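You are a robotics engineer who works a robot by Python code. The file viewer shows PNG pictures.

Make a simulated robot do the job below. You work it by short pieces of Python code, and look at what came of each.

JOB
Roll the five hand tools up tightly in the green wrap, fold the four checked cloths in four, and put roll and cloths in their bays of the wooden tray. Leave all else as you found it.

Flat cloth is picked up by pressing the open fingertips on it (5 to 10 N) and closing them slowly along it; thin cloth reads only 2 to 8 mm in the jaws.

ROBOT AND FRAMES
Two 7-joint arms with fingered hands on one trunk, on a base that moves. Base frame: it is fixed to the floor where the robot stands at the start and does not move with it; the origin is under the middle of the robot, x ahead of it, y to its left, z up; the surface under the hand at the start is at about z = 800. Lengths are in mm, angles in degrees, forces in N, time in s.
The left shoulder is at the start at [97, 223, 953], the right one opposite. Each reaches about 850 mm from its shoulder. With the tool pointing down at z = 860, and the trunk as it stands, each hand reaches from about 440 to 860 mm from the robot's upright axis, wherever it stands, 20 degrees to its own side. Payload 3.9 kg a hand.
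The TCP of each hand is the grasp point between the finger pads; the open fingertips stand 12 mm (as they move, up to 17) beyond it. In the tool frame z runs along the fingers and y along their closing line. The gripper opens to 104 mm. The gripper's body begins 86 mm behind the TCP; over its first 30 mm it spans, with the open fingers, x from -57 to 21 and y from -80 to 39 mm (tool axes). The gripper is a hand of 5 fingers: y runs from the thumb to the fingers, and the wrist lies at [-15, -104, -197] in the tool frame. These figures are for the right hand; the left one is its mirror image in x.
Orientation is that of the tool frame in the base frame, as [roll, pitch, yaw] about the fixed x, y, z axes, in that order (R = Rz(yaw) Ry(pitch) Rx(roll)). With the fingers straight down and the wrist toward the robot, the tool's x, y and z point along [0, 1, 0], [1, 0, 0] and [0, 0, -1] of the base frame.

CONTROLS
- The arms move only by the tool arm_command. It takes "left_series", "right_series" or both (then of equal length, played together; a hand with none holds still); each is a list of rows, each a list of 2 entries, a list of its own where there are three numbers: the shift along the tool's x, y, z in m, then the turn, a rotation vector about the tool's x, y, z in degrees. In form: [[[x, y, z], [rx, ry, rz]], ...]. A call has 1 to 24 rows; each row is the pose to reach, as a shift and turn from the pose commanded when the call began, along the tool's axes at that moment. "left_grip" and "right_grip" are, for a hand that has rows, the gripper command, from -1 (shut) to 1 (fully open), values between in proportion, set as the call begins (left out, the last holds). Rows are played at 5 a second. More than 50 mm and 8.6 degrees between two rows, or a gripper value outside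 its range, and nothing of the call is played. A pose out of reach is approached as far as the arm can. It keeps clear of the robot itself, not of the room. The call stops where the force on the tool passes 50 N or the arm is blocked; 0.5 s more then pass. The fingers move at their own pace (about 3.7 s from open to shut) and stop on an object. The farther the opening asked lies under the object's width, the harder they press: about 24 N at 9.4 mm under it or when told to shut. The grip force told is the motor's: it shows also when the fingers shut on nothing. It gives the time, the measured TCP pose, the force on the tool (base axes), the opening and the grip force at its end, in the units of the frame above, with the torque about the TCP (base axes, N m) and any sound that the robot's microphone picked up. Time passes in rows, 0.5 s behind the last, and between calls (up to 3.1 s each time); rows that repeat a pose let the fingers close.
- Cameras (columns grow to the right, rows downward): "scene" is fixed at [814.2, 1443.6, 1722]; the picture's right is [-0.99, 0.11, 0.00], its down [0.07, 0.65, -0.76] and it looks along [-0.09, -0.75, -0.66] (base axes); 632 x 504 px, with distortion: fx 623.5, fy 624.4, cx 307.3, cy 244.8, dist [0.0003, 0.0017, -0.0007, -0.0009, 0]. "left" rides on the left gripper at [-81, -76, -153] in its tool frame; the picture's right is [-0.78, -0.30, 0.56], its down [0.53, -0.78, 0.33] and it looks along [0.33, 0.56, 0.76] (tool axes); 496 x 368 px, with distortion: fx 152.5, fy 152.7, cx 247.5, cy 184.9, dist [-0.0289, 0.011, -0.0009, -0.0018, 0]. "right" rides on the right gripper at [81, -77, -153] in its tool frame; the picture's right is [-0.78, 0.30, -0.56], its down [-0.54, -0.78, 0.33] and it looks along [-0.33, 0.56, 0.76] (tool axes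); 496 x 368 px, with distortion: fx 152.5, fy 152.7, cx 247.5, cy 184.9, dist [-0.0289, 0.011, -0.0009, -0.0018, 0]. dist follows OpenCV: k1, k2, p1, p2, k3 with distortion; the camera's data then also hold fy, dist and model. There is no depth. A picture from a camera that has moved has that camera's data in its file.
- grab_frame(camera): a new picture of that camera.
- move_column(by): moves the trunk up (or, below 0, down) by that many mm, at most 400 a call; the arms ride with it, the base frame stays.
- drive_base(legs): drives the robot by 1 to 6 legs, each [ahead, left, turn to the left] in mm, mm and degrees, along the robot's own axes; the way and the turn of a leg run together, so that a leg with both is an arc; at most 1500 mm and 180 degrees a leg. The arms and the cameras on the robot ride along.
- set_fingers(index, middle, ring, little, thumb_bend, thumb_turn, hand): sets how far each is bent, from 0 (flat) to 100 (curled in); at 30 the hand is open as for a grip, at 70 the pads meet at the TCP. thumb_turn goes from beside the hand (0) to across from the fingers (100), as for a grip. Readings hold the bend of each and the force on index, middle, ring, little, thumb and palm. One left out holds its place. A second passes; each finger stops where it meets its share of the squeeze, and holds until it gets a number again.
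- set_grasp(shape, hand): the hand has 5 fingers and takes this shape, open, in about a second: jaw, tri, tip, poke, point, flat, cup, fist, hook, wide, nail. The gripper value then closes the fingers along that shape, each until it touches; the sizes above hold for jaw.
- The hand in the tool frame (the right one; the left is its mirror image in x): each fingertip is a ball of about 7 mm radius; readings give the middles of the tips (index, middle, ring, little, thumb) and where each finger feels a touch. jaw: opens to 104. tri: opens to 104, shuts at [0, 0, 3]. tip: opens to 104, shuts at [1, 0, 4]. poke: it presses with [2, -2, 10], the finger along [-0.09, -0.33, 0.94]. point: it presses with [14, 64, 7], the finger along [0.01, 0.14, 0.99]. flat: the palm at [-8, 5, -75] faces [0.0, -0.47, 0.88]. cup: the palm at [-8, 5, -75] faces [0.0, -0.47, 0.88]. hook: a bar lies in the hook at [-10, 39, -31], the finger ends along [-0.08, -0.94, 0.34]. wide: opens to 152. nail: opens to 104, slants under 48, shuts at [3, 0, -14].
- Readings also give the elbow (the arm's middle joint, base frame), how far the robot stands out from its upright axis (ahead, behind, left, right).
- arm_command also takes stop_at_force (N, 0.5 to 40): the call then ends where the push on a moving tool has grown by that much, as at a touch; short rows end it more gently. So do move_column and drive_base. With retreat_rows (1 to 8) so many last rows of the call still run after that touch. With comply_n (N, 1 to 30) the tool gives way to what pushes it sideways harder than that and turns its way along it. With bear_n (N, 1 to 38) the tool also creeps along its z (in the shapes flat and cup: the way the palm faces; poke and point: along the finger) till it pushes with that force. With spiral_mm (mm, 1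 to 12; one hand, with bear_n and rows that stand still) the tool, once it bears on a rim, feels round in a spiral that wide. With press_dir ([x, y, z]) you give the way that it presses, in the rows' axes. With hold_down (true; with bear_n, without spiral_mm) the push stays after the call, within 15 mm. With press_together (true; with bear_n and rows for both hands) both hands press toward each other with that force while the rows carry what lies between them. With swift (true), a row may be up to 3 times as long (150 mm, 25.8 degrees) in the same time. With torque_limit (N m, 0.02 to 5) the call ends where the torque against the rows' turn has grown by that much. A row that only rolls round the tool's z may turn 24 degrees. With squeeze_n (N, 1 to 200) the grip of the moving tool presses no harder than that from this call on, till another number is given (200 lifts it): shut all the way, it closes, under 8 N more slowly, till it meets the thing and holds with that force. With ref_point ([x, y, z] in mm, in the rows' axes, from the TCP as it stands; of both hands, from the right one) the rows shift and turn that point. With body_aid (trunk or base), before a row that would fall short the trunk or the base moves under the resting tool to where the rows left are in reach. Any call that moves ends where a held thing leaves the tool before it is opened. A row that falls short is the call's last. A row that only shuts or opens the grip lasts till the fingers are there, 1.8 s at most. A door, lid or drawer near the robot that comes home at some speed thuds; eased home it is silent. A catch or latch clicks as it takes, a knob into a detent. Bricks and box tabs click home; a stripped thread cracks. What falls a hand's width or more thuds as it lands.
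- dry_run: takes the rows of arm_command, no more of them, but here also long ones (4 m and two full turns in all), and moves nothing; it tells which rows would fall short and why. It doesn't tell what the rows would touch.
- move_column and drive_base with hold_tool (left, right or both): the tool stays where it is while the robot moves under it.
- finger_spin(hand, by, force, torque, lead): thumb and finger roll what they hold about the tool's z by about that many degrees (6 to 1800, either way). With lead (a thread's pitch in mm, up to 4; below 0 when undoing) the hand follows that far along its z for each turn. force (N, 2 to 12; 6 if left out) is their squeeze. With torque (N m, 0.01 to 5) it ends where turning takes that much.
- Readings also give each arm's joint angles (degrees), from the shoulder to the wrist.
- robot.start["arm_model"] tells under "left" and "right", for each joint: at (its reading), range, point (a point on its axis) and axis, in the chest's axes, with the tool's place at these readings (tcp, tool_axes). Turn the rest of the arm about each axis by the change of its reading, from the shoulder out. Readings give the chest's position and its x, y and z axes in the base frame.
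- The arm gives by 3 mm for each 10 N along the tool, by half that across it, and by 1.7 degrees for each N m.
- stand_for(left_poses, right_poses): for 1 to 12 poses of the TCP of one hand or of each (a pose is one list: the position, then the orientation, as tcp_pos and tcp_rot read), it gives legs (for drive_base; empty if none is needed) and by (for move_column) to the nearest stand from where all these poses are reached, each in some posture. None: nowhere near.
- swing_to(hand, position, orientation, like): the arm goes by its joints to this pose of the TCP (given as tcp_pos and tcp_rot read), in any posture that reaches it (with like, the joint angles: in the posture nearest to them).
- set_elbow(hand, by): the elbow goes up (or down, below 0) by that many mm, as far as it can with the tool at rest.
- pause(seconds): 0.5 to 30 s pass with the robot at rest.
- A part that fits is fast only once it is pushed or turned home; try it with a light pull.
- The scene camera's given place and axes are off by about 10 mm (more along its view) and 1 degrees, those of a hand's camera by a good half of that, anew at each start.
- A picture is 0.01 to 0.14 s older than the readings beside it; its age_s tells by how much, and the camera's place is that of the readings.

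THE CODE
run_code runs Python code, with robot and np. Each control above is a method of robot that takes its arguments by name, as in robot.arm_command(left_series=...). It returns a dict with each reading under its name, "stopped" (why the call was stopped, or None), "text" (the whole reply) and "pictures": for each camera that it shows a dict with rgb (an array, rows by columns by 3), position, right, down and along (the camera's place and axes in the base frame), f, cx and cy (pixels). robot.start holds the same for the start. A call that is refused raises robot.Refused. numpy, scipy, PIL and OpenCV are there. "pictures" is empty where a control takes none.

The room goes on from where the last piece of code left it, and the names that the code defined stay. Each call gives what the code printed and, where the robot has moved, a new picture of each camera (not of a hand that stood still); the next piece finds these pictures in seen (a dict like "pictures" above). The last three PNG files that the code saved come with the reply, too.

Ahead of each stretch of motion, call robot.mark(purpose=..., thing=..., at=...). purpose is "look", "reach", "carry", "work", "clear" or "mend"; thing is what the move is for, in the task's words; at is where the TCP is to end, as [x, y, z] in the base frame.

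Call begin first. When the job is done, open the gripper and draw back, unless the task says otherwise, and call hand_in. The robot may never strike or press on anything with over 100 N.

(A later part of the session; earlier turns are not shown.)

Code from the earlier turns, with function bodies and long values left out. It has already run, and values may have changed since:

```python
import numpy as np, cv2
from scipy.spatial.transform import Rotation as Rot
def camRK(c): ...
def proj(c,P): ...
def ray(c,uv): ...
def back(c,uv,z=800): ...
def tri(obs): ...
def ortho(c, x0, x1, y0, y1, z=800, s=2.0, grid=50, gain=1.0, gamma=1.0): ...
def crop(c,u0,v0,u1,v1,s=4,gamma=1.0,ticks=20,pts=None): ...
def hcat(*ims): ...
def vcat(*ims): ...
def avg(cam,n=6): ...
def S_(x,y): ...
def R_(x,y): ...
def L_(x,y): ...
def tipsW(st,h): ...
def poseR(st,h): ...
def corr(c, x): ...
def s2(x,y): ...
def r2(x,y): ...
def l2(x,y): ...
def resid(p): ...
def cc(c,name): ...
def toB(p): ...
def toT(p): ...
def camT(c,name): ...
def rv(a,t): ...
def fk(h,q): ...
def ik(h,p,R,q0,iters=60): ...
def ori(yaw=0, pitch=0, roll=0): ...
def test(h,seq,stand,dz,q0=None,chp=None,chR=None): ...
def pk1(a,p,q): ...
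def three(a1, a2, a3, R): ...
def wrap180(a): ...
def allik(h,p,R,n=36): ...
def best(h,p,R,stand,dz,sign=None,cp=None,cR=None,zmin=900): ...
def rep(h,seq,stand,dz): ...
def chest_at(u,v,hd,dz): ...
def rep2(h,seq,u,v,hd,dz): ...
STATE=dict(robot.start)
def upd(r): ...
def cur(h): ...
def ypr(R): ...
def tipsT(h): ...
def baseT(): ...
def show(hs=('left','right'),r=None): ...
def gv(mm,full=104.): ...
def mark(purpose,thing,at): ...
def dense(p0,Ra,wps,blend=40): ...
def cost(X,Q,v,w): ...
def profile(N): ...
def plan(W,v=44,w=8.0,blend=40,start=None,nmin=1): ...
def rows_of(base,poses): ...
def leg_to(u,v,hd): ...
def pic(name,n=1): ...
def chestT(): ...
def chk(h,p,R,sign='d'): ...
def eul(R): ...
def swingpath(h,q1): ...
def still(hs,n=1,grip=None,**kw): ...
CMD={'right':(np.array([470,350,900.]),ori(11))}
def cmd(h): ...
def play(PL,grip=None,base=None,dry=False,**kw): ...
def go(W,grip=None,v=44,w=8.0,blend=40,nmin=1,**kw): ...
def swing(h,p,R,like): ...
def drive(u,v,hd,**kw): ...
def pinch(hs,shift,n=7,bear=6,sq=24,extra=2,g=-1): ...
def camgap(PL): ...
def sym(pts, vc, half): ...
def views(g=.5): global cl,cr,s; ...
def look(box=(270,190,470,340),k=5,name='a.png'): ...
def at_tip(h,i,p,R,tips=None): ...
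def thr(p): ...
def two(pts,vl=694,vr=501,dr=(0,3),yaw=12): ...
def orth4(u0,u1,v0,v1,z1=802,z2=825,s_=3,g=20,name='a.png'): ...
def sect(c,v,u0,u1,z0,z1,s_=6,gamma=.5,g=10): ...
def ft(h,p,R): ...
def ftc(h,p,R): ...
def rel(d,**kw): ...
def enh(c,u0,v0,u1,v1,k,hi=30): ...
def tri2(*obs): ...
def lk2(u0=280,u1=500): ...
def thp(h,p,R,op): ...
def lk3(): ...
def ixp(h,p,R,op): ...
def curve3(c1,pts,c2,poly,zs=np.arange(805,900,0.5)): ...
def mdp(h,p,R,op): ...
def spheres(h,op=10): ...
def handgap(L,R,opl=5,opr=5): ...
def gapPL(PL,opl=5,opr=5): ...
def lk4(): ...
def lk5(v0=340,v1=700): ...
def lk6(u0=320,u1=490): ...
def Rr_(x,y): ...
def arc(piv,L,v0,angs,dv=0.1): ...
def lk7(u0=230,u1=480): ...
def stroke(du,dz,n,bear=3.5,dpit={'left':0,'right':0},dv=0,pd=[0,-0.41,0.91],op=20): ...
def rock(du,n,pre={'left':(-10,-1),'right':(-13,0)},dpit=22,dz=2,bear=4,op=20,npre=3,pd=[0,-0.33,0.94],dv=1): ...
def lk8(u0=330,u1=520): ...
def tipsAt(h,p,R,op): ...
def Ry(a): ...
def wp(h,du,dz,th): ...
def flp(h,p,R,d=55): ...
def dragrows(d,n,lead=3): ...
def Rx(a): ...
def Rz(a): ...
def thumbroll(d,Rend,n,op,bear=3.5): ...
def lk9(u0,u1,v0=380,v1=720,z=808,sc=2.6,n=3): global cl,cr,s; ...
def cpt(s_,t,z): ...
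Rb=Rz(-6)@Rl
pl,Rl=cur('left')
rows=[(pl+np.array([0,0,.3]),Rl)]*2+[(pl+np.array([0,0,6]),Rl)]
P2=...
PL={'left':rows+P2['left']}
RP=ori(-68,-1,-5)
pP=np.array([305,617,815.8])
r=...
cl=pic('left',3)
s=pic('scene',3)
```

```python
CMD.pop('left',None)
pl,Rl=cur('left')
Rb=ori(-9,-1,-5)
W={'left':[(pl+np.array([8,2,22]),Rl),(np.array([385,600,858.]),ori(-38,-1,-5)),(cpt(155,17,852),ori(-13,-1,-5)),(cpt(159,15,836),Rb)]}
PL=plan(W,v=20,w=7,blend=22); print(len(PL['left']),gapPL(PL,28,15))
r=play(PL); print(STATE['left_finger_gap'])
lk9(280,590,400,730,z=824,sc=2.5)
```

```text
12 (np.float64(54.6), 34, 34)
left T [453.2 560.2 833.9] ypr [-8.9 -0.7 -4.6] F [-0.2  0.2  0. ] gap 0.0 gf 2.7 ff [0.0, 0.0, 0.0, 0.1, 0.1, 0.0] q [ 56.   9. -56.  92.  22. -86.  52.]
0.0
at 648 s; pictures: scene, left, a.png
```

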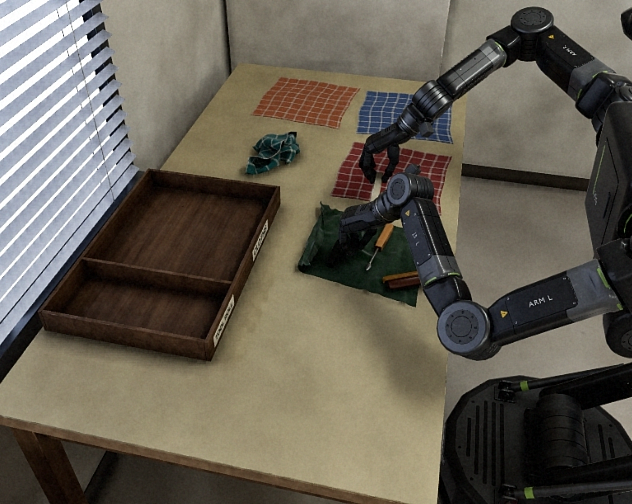

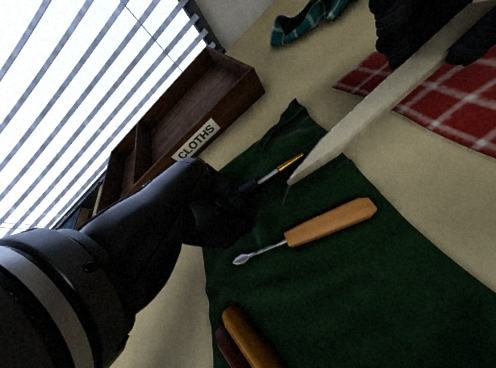

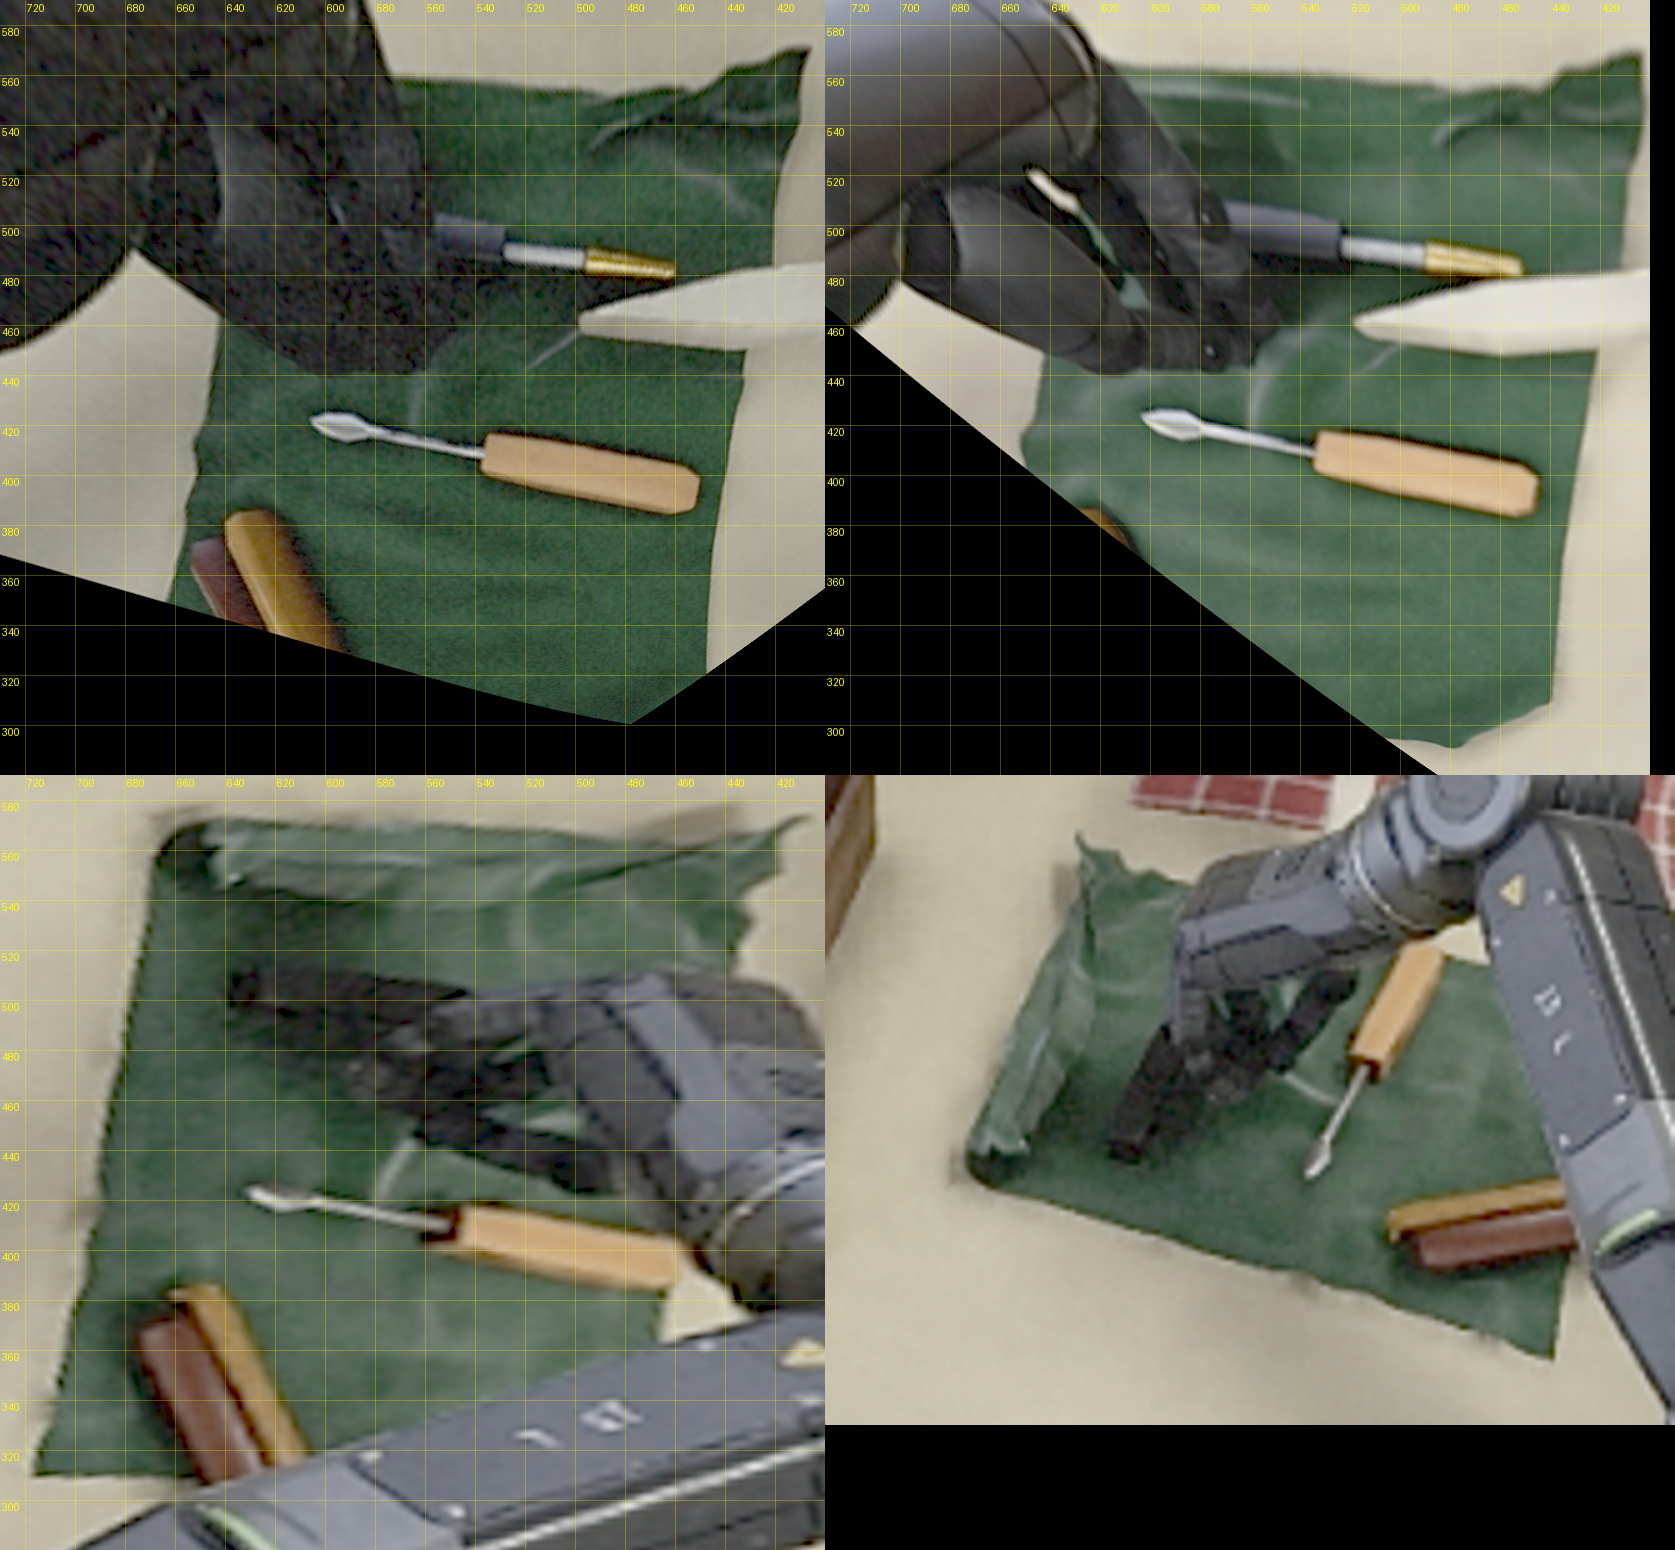

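```python
mark('mend','wooden tool',(385,650,862))
pl,Rl=cmd('left')
RP=ori(-66,-1,-2)
PL=plan({'left':[(pl+np.array([-12,12,26]),Rl),(np.array([380,640,866.]),RP)]},v=26,w=7.5,blend=22,start={'left':(pl,Rl)}); print(len(PL['left']),gapPL(PL,28,15))
r=play(PL,grip={'left':gv(36)}); print(tipsT('left'))
cl=pic('left',3); s=pic('scene',3)
vcat(hcat(ortho(cl,200,410,530,720,z=812,s=4.3,gamma=.45,grid=20),ortho(s,200,410,530,720,z=812,s=4.3,gamma=.45,grid=20)),hcat(crop(cl,200,170,440,350,s=3.6,gamma=.42,ticks=0),crop(s,370,240,470,315,s=8,gamma=.45,ticks=0))).save('a.png')
```

```text
11 (np.float64(53.9), 34, 34)
left T [379.8 640.1 865.2] ypr [-66.2  -0.9  -2.1] F [ 0.2  0.1 -0.1] gap 35.0 gf 0.0 ff [0.1, 0.0, 0.1, 0.1, 0.1, 0.0] q [ 57.  30. -50. 104.  69. -76.  -8.]
[[384.7 614.4 861.9]
 [399.6 621.4 860.2]
 [415.8 628.2 864.4]
 [431.5 633.3 876.1]
 [368.4 663.6 862. ]]
at 651 s; pictures: scene, left, a.png
```

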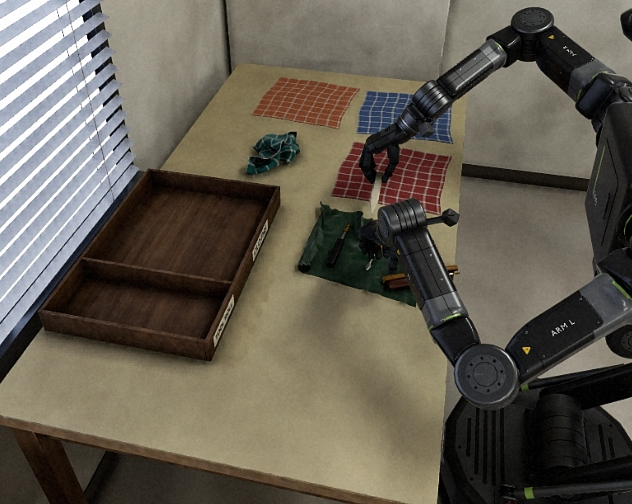

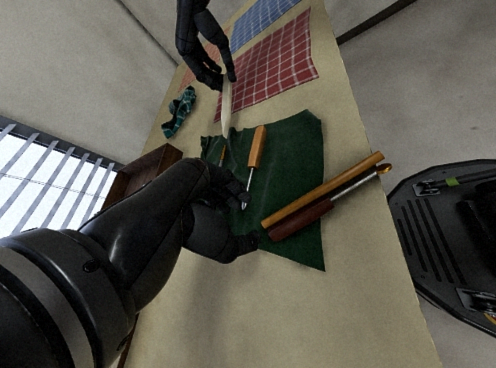

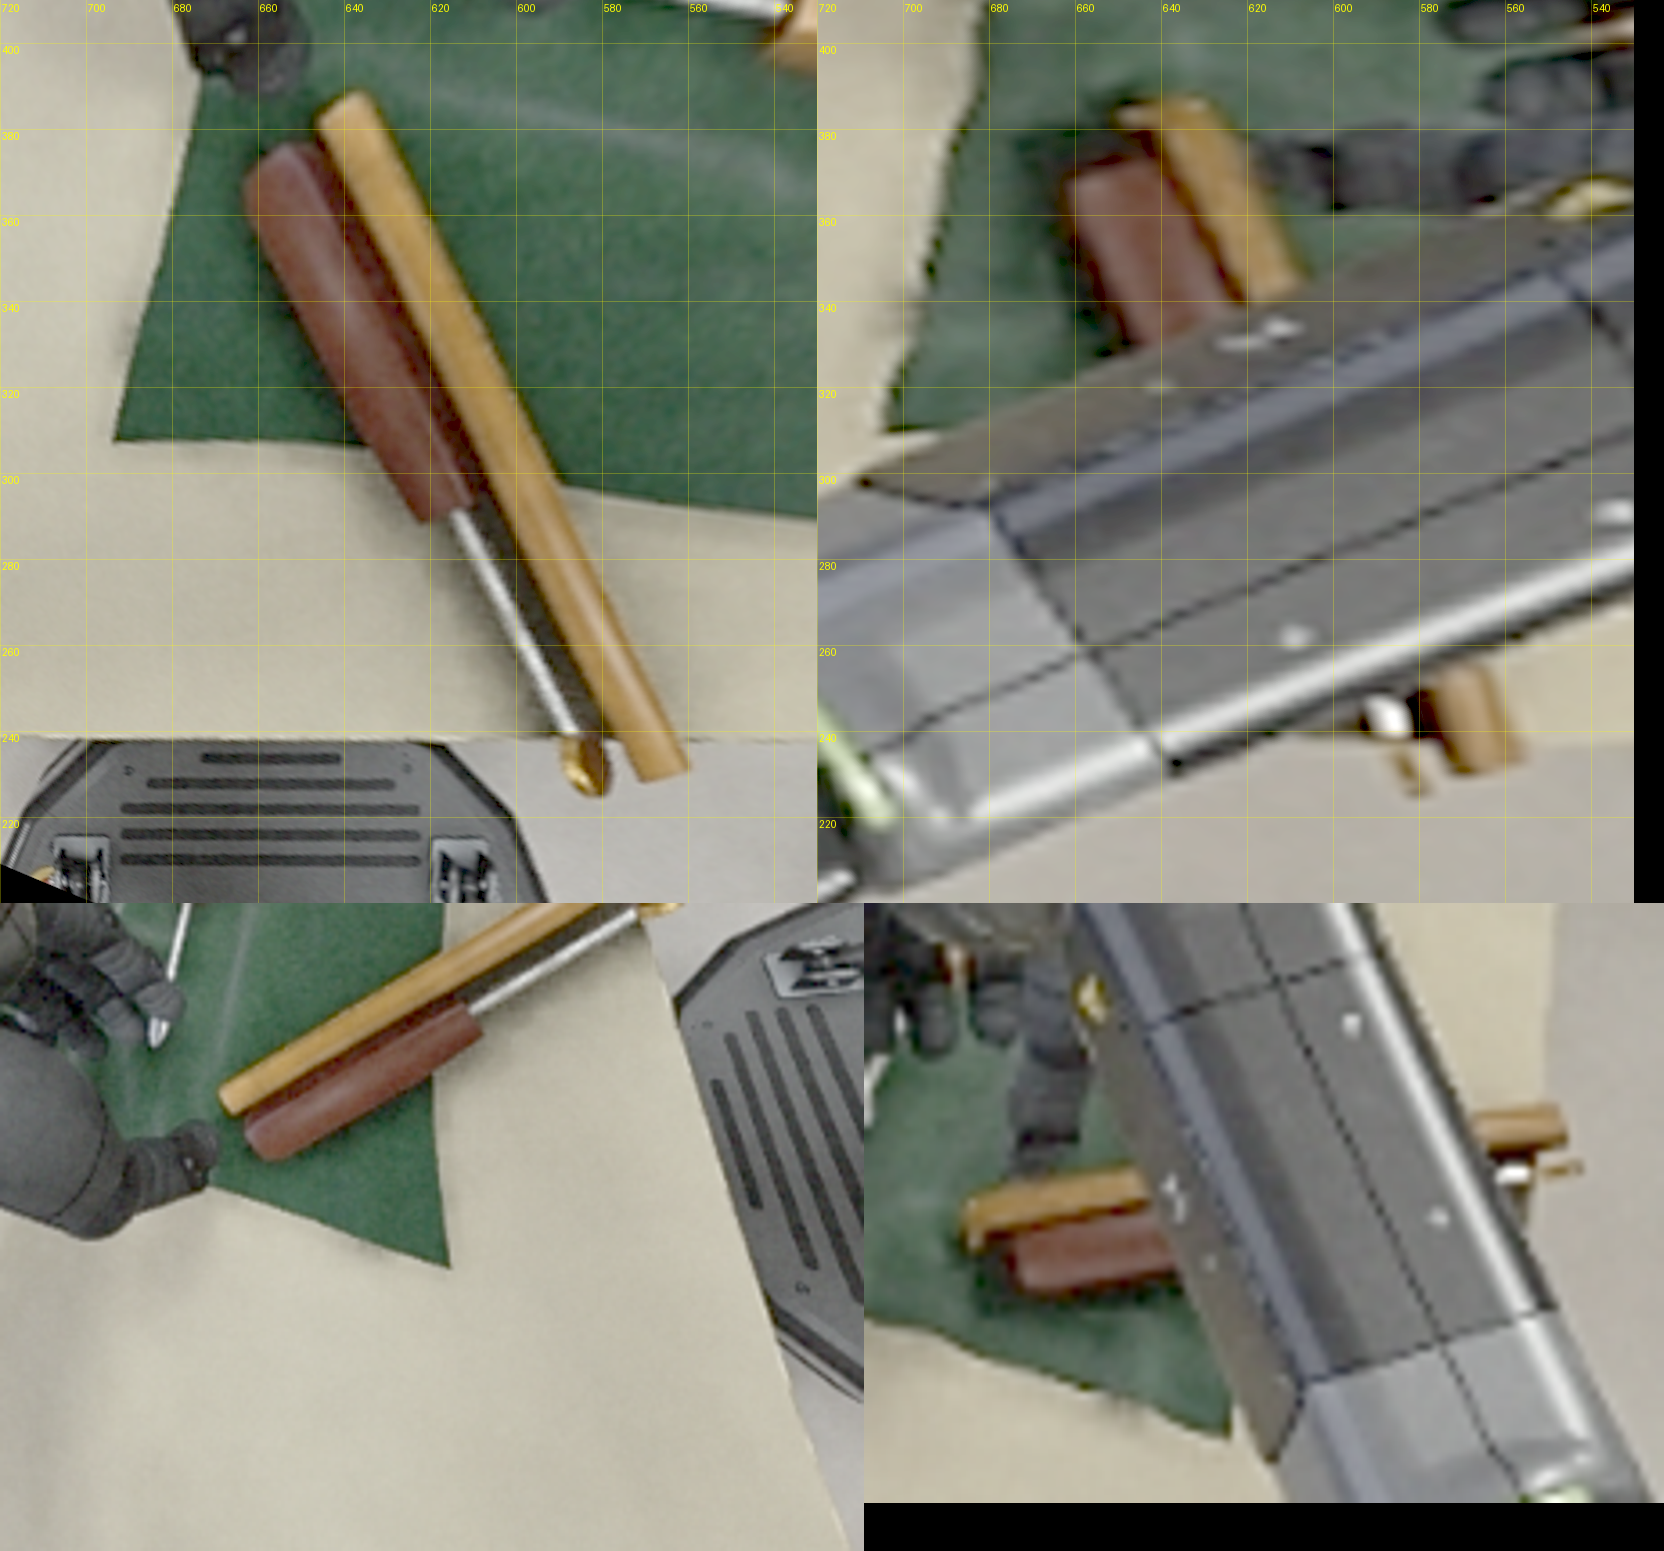

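```python
RP=ori(-65,-1,-5); op=26
pt=np.array([274,599.8,816.])
pP,_=thp('left',pt,RP,op)
PL=plan({'left':[(pP+np.array([4,2,34]),RP),(pP+np.array([0,0,16]),RP)]},v=24,blend=15,start={'left':cmd('left')})
r=play(PL,grip={'left':gv(op)})
r=go({'left':[(pP,RP)]},v=6,stop_at_force=3); print(r['stopped'],tipsT('left'))
if not r['stopped']:
    p,R=cmd('left')
    r=play({'left':[(p-R[:,1]*7*min(1,(i+1)/3),R) for i in range(4)]},grip={'left':-1},squeeze_n=14); print(STATE['left_fingertips'])
cl=pic('left',3); s=pic('scene',3)
hcat(crop(cl,180,130,400,320,s=4,gamma=.42,ticks=0),crop(s,370,230,470,320,s=8,gamma=.45,ticks=0)).save('a.png')
```

```text
left T [283.1 581.2 834.2] ypr [-65.   -0.6  -5. ] F [-0.1  0.1  0.1] gap 27.3 gf 0.1 ff [0.0, 0.0, 0.0, 0.0, 0.0, 0.0] q [ 50.  27. -56. 119.  56. -76.   9.]
left T [283.  581.6 817.9] ypr [-65.   -0.6  -5. ] F [-0.2  0.   0.4] gap 27.3 gf 0.1 ff [0.0, 0.0, 0.1, 0.0, 0.0, 0.0] q [ 48.  27. -57. 118.  55. -74.   8.]
None [[286.  560.7 814.3]
 [302.  567.3 813.4]
 [317.  573.5 815.9]
 [333.1 579.7 826.5]
 [274.  600.8 815.1]]
left T [280.4 588.3 818.1] ypr [-65.   -0.6  -5. ] F [ 0.3 -0.1  0. ] gap 5.9 gf 14.1 ff [5.9, 2.4, 1.5, 0.1, 10.0, 0.1] q [ 48.  28. -57. 119.  55. -74.   8.]
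[[-6.7, 9.2, 4.8], [11.1, 7.5, 3.4], [27.9, 5.9, 1.1], [43.7, 5.0, -12.5], [-1.6, -13.5, 3.1]]
at 655 s; pictures: scene, left, a.png
```

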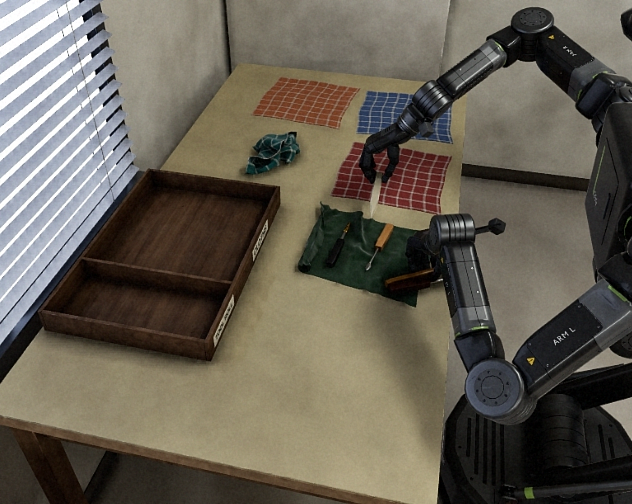

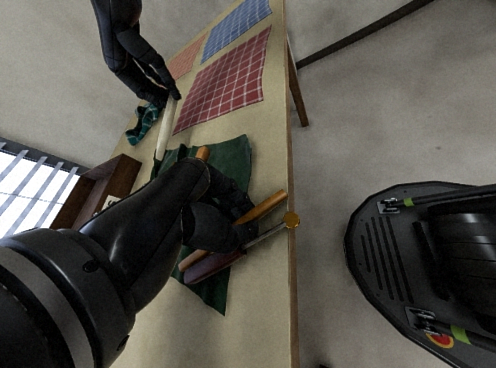

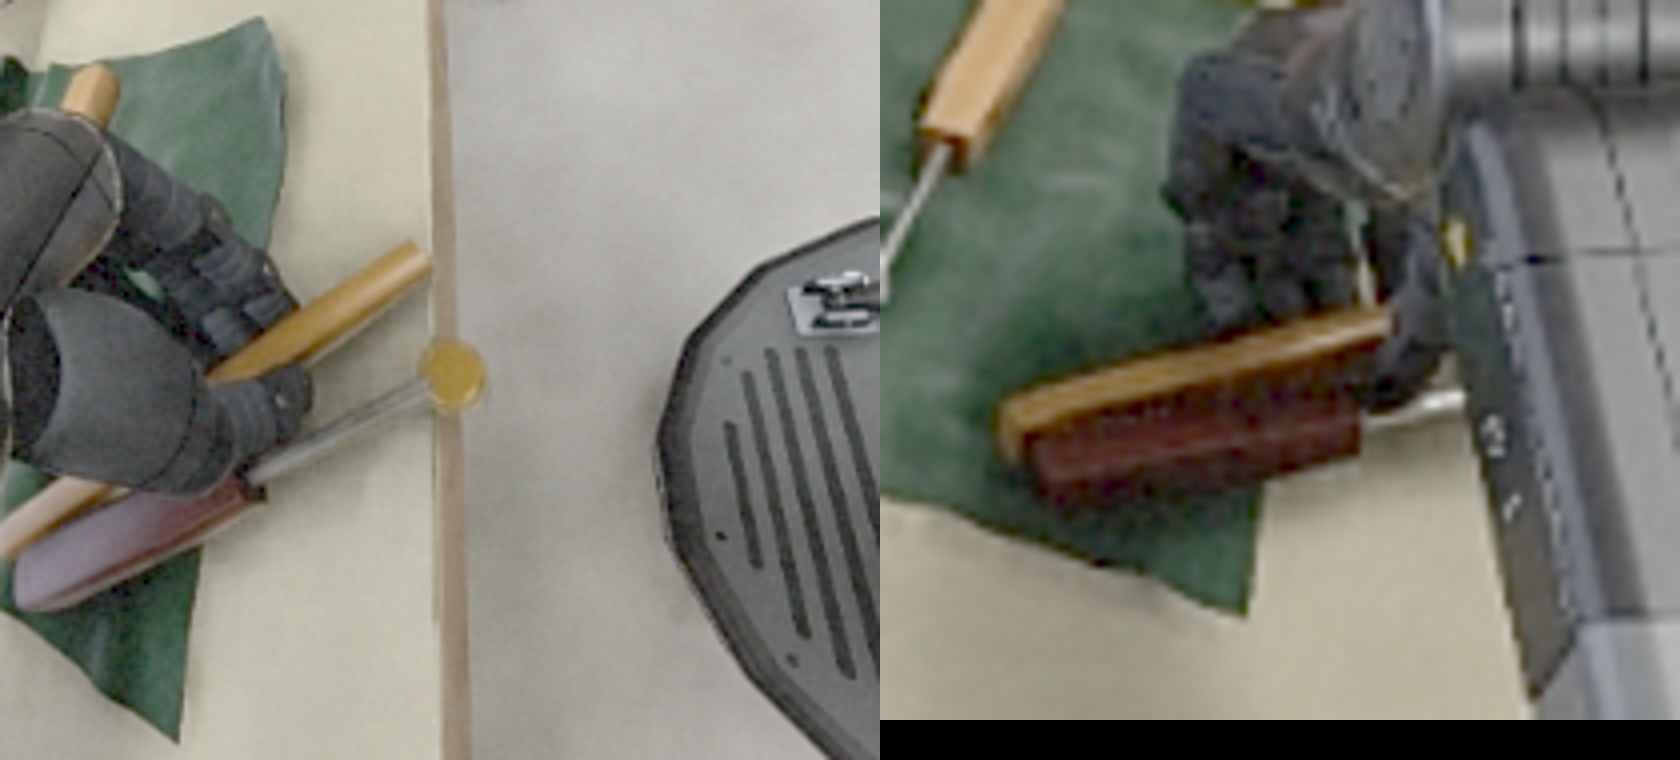

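```python
mark('mend','wooden tool',cpt(177,-34,820))
pl,Rl=cmd('left')
Rb=ori(-8.5,-1,-5)
W={'left':[(pl+np.array([6,-4,26]),Rl),(np.array([370,565,862.]),ori(-36,-1,-5)),(cpt(172,-33,852),ori(-12,-1,-5)),(cpt(177,-34,836),Rb)]}
PL=plan(W,v=22,w=7,blend=22,start={'left':(pl,Rl)})
pr,Rq=cmd('right'); PL['right']=plan({'right':[(pr+np.array([-15,-45,10]),Rz(6)@Rq)]},start={'right':(pr,Rq)},nmin=len(PL['left']))['right']
print(len(PL['left']),len(PL['right']),gapPL(PL,10,15))
r=play(PL); print(STATE['left_finger_gap'])
lk9(280,590,400,730,z=826,sc=2.5)
```

```text
13 13 (np.float64(64.3), 34, 34)
left T [463.8 508.7 833.6] ypr [-8.8 -0.8 -4.8] F [ 0.   0.2 -0.2] gap 3.8 gf 14.1 ff [7.6, 4.2, 1.8, 0.0, 14.1, 0.0] q [ 59.   1. -58.  83.  20. -84.  53.]
right T [424.6 319.9 895. ] ypr [15.  -0.9  5.2] F [-0.  -0.3 -0.4] gap 12.6 gf 12.7 ff [5.4, 3.5, 2.5, 0.1, 11.4, 0.0] q [ 116.   65. -122.  109.   76.  -40.   38.]
3.8
at 658 s; pictures: scene, right, left, a.png
```

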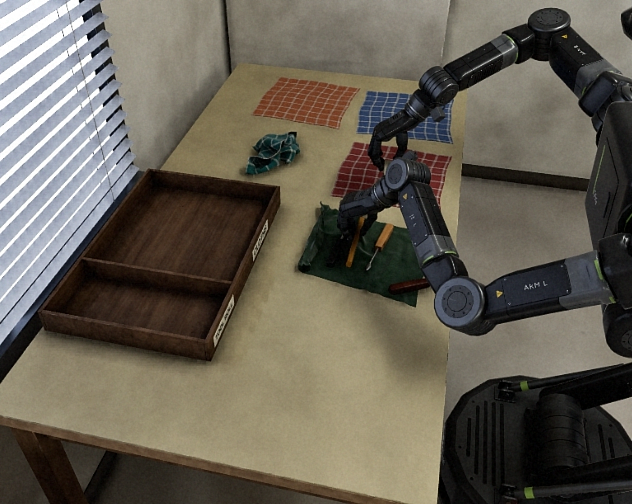

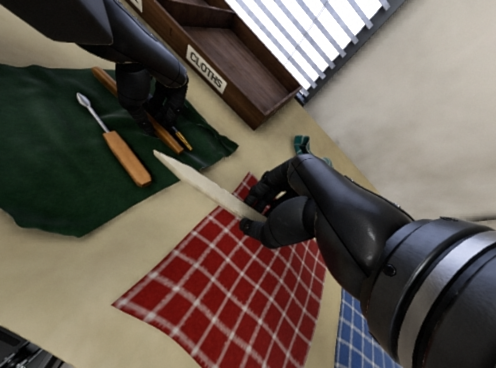

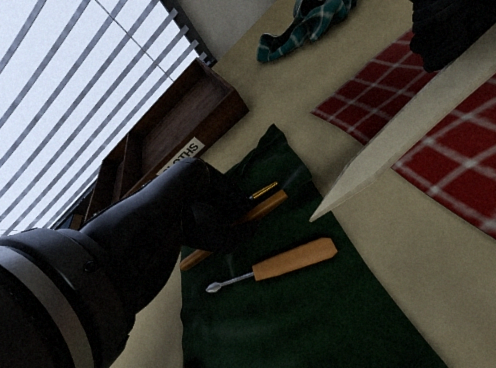

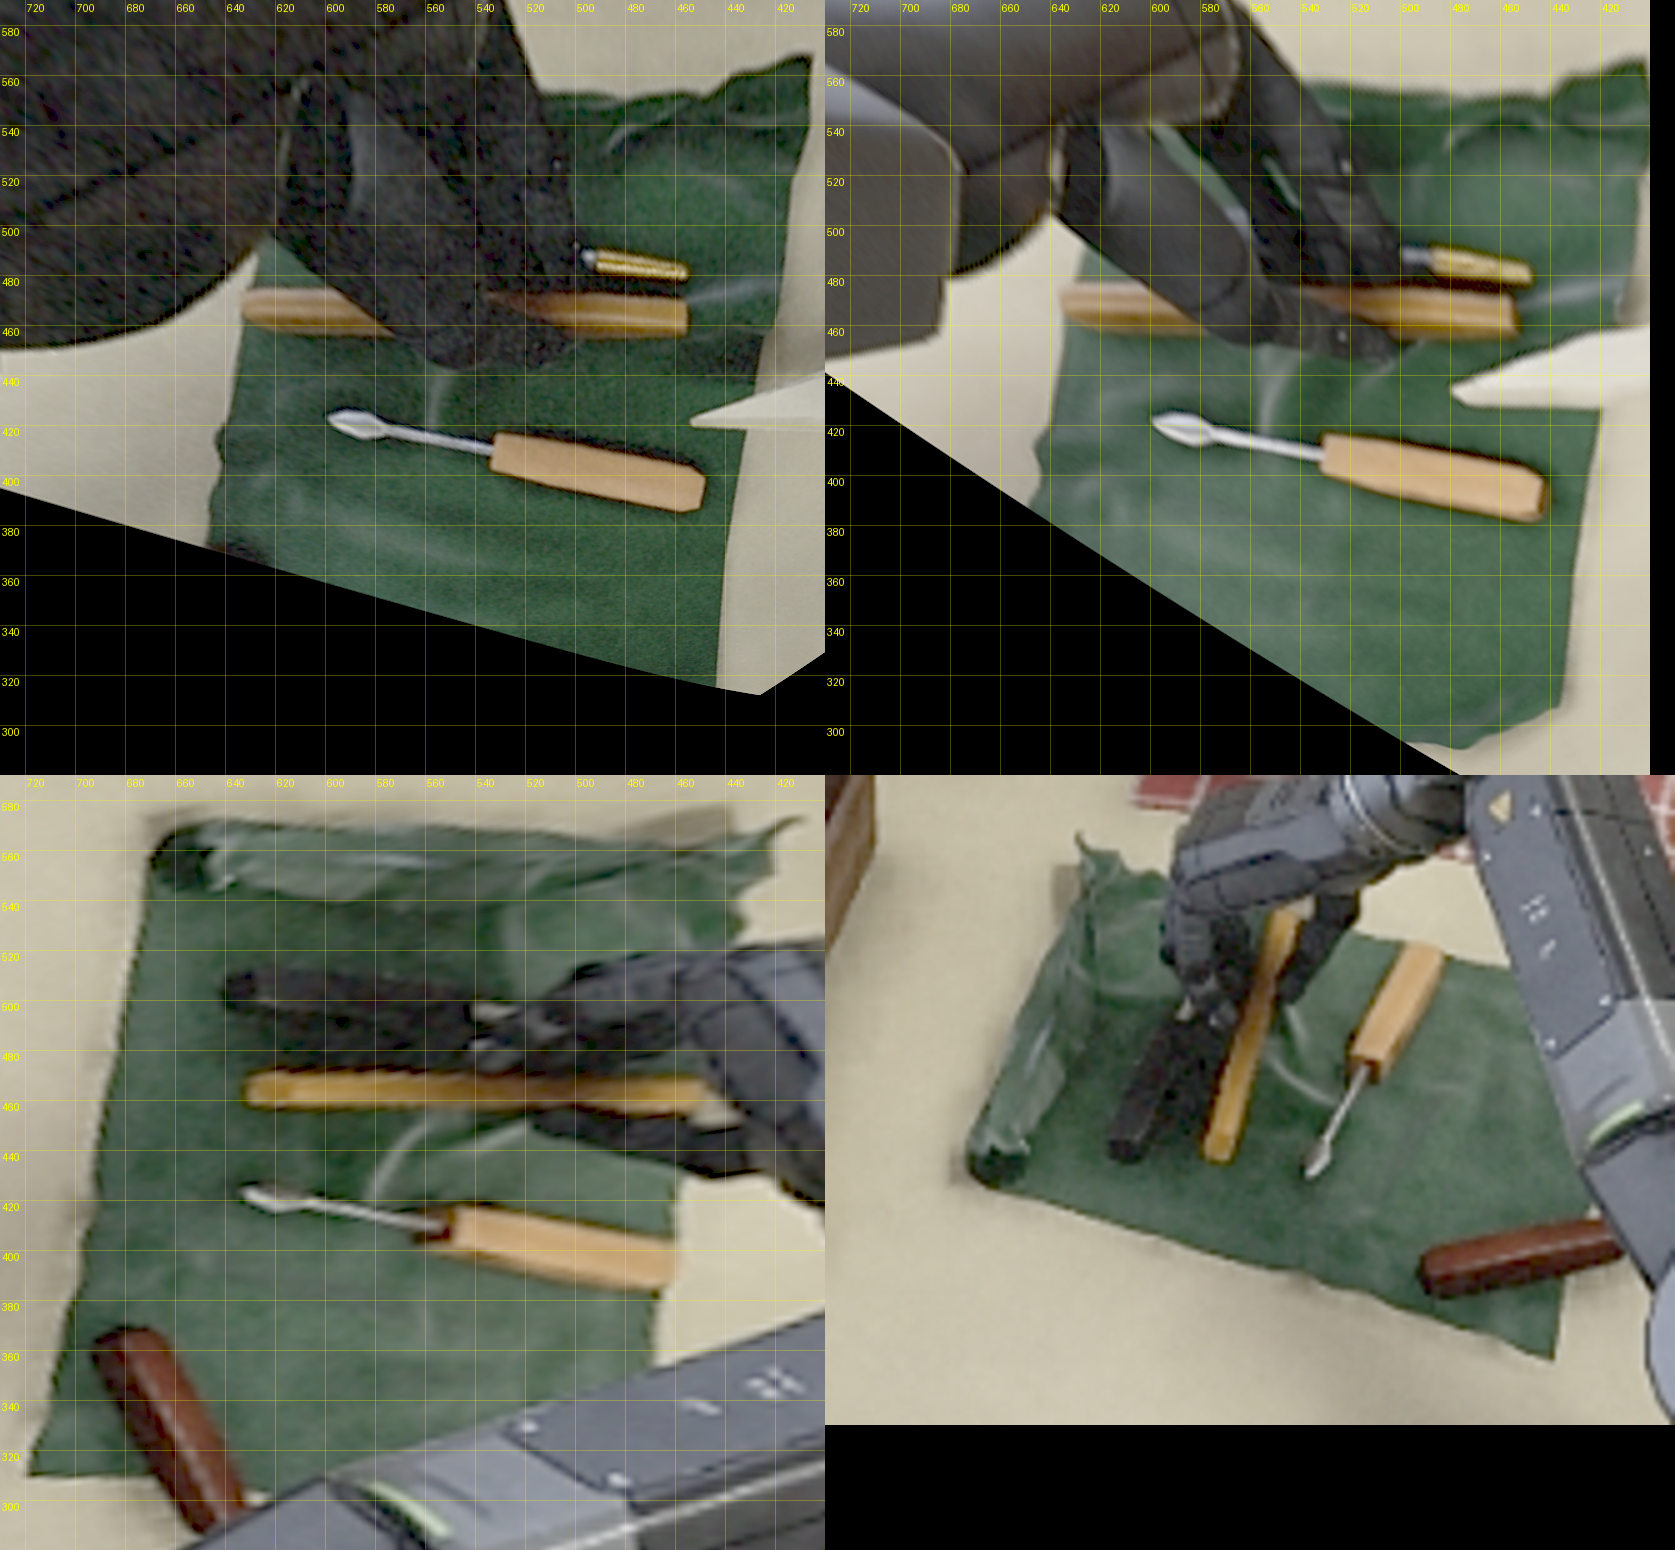

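```python
views()
print(cur('left'),cur('right'))
print(baseT())
import inspect
lk9(220,620)
```

```text
(array([463.8, 508.7, 833.6]), array([[ 0.2,  1. ,  0. ],
       [ 1. , -0.2, -0.1],
       [-0.1,  0. , -1. ]])) (array([424.6, 319.9, 895. ]), array([[-0.3,  1. , -0. ],
       [ 1. ,  0.3,  0.1],
       [ 0.1,  0. , -1. ]]))
[-89.  598.9   0. ]
at 658 s; pictures: none, as the robot has not moved
```

View a.png

```text
The path a.png is not an absolute path, it should start with `/`. Maybe you meant /a.png?
```

```python
import os
print(os.getcwd(), os.listdir('.'))
lk9(220,620)
```

```text
/workdir/runs/start0 ['o3.png', 'now.json', '.link', '.new', 'a.png', '.mark', 'c.png', 's.png', '.shown', 'o1.png', 'lib.py', 'printed.txt', 'o2.png', 'pics', 'b.png']
at 658 s; pictures: none, as the robot has not moved
```

View /workdir/runs/start0/a.png

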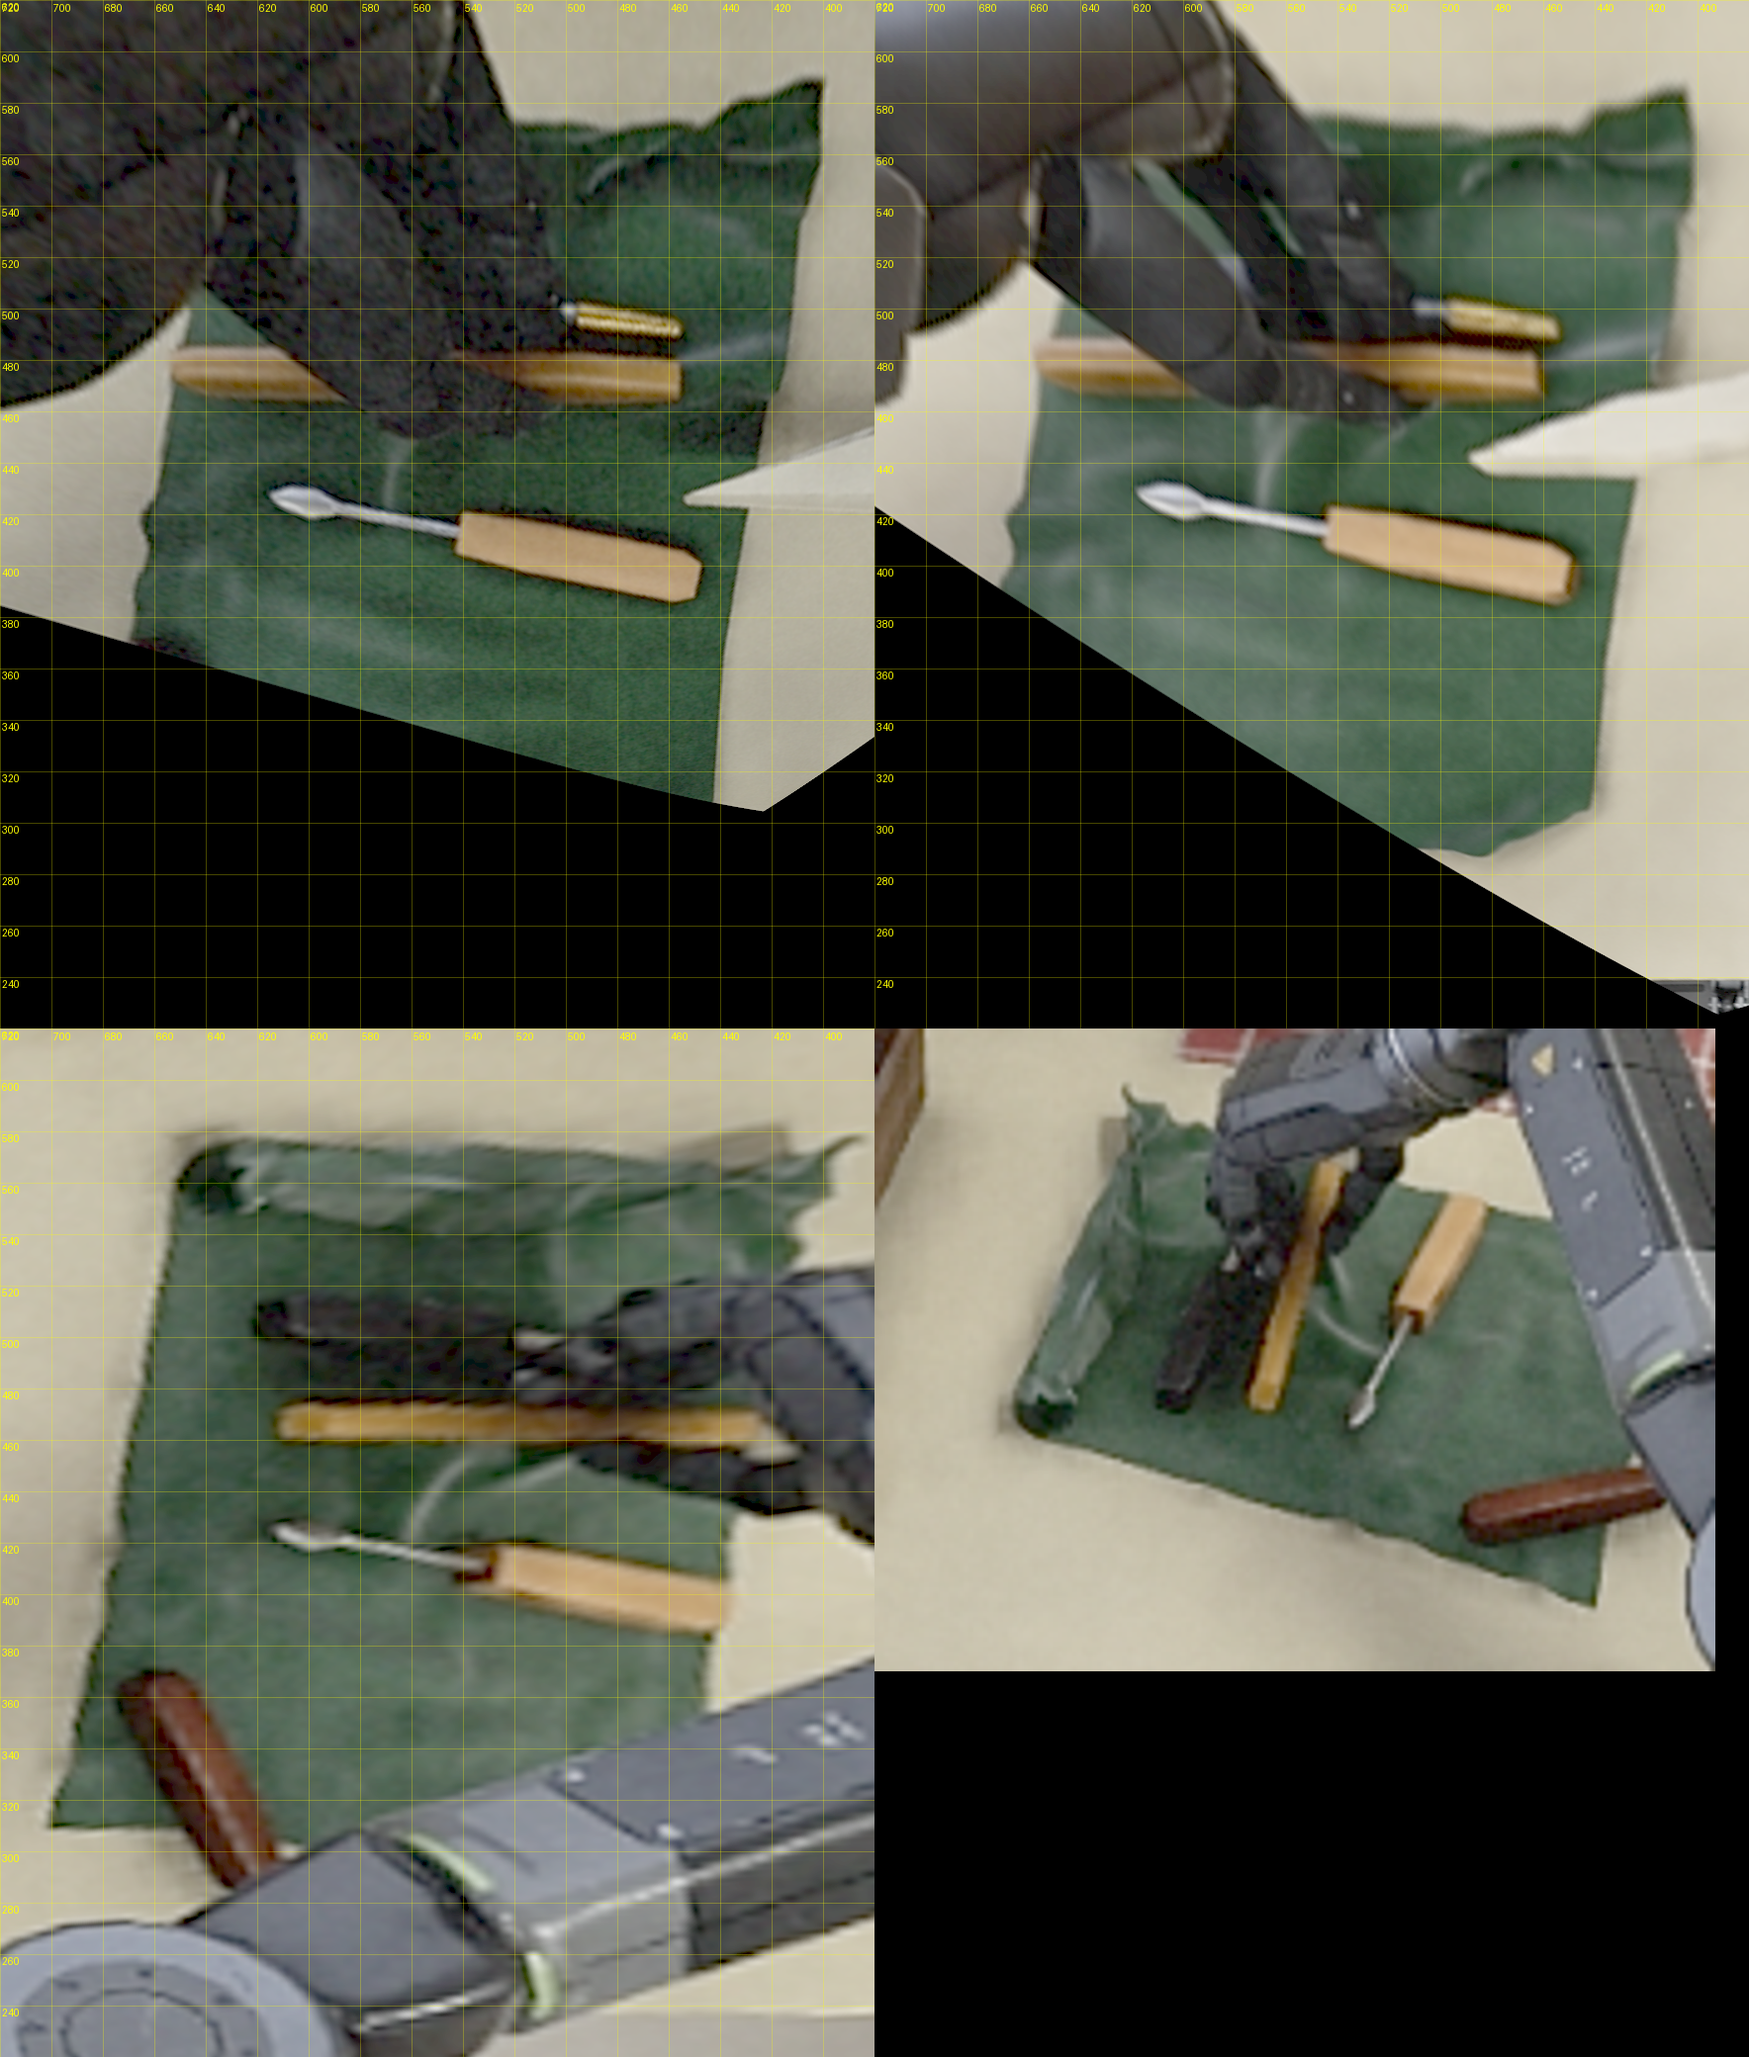

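```python
print(STATE['left_finger_gap'],STATE['right_finger_gap'], tipsT('left'))
p,R=cmd('left')
Rn=Rz(-8.5)@R
mark('mend','set the wooden tool on the green wrap',[462.6,507.4,818])
go({'left':[(np.array([462.6,507.4,826.]),Rn)]},nmin=3)
go({'left':[(np.array([462.6,507.4,815.]),Rn)]},v=4,stop_at_force=2.5)
lk9(380,620)
```

```text
3.8 12.6 [[471.9 500.3 829.5]
 [473.  518.  829.2]
 [472.3 535.4 831.1]
 [474.  551.5 841.9]
 [450.7 509.7 830.6]]
left T [462.7 508.3 824. ] ypr [-16.8  -0.6  -4.6] F [ 0.4  0.  -0.5] gap 3.8 gf 14.1 ff [7.6, 4.2, 1.6, 0.1, 14.2, 0.0] q [ 58.   2. -58.  82.  24. -79.  45.]
STOPPED: stopped in row 4 (left hand): the force on the tool changed by as much as was asked; the commanded pose now lies on the row's line, as far along as the tool got
left T [462.3 507.9 818.5] ypr [-16.7  -0.7  -4.6] F [0.5 0.3 1.3] gap 3.8 gf 14.0 ff [8.0, 4.4, 1.6, 0.0, 14.3, 0.0] q [ 58.   2. -58.  82.  24. -78.  45.]
at 661 s; pictures: scene, left, a.png
```

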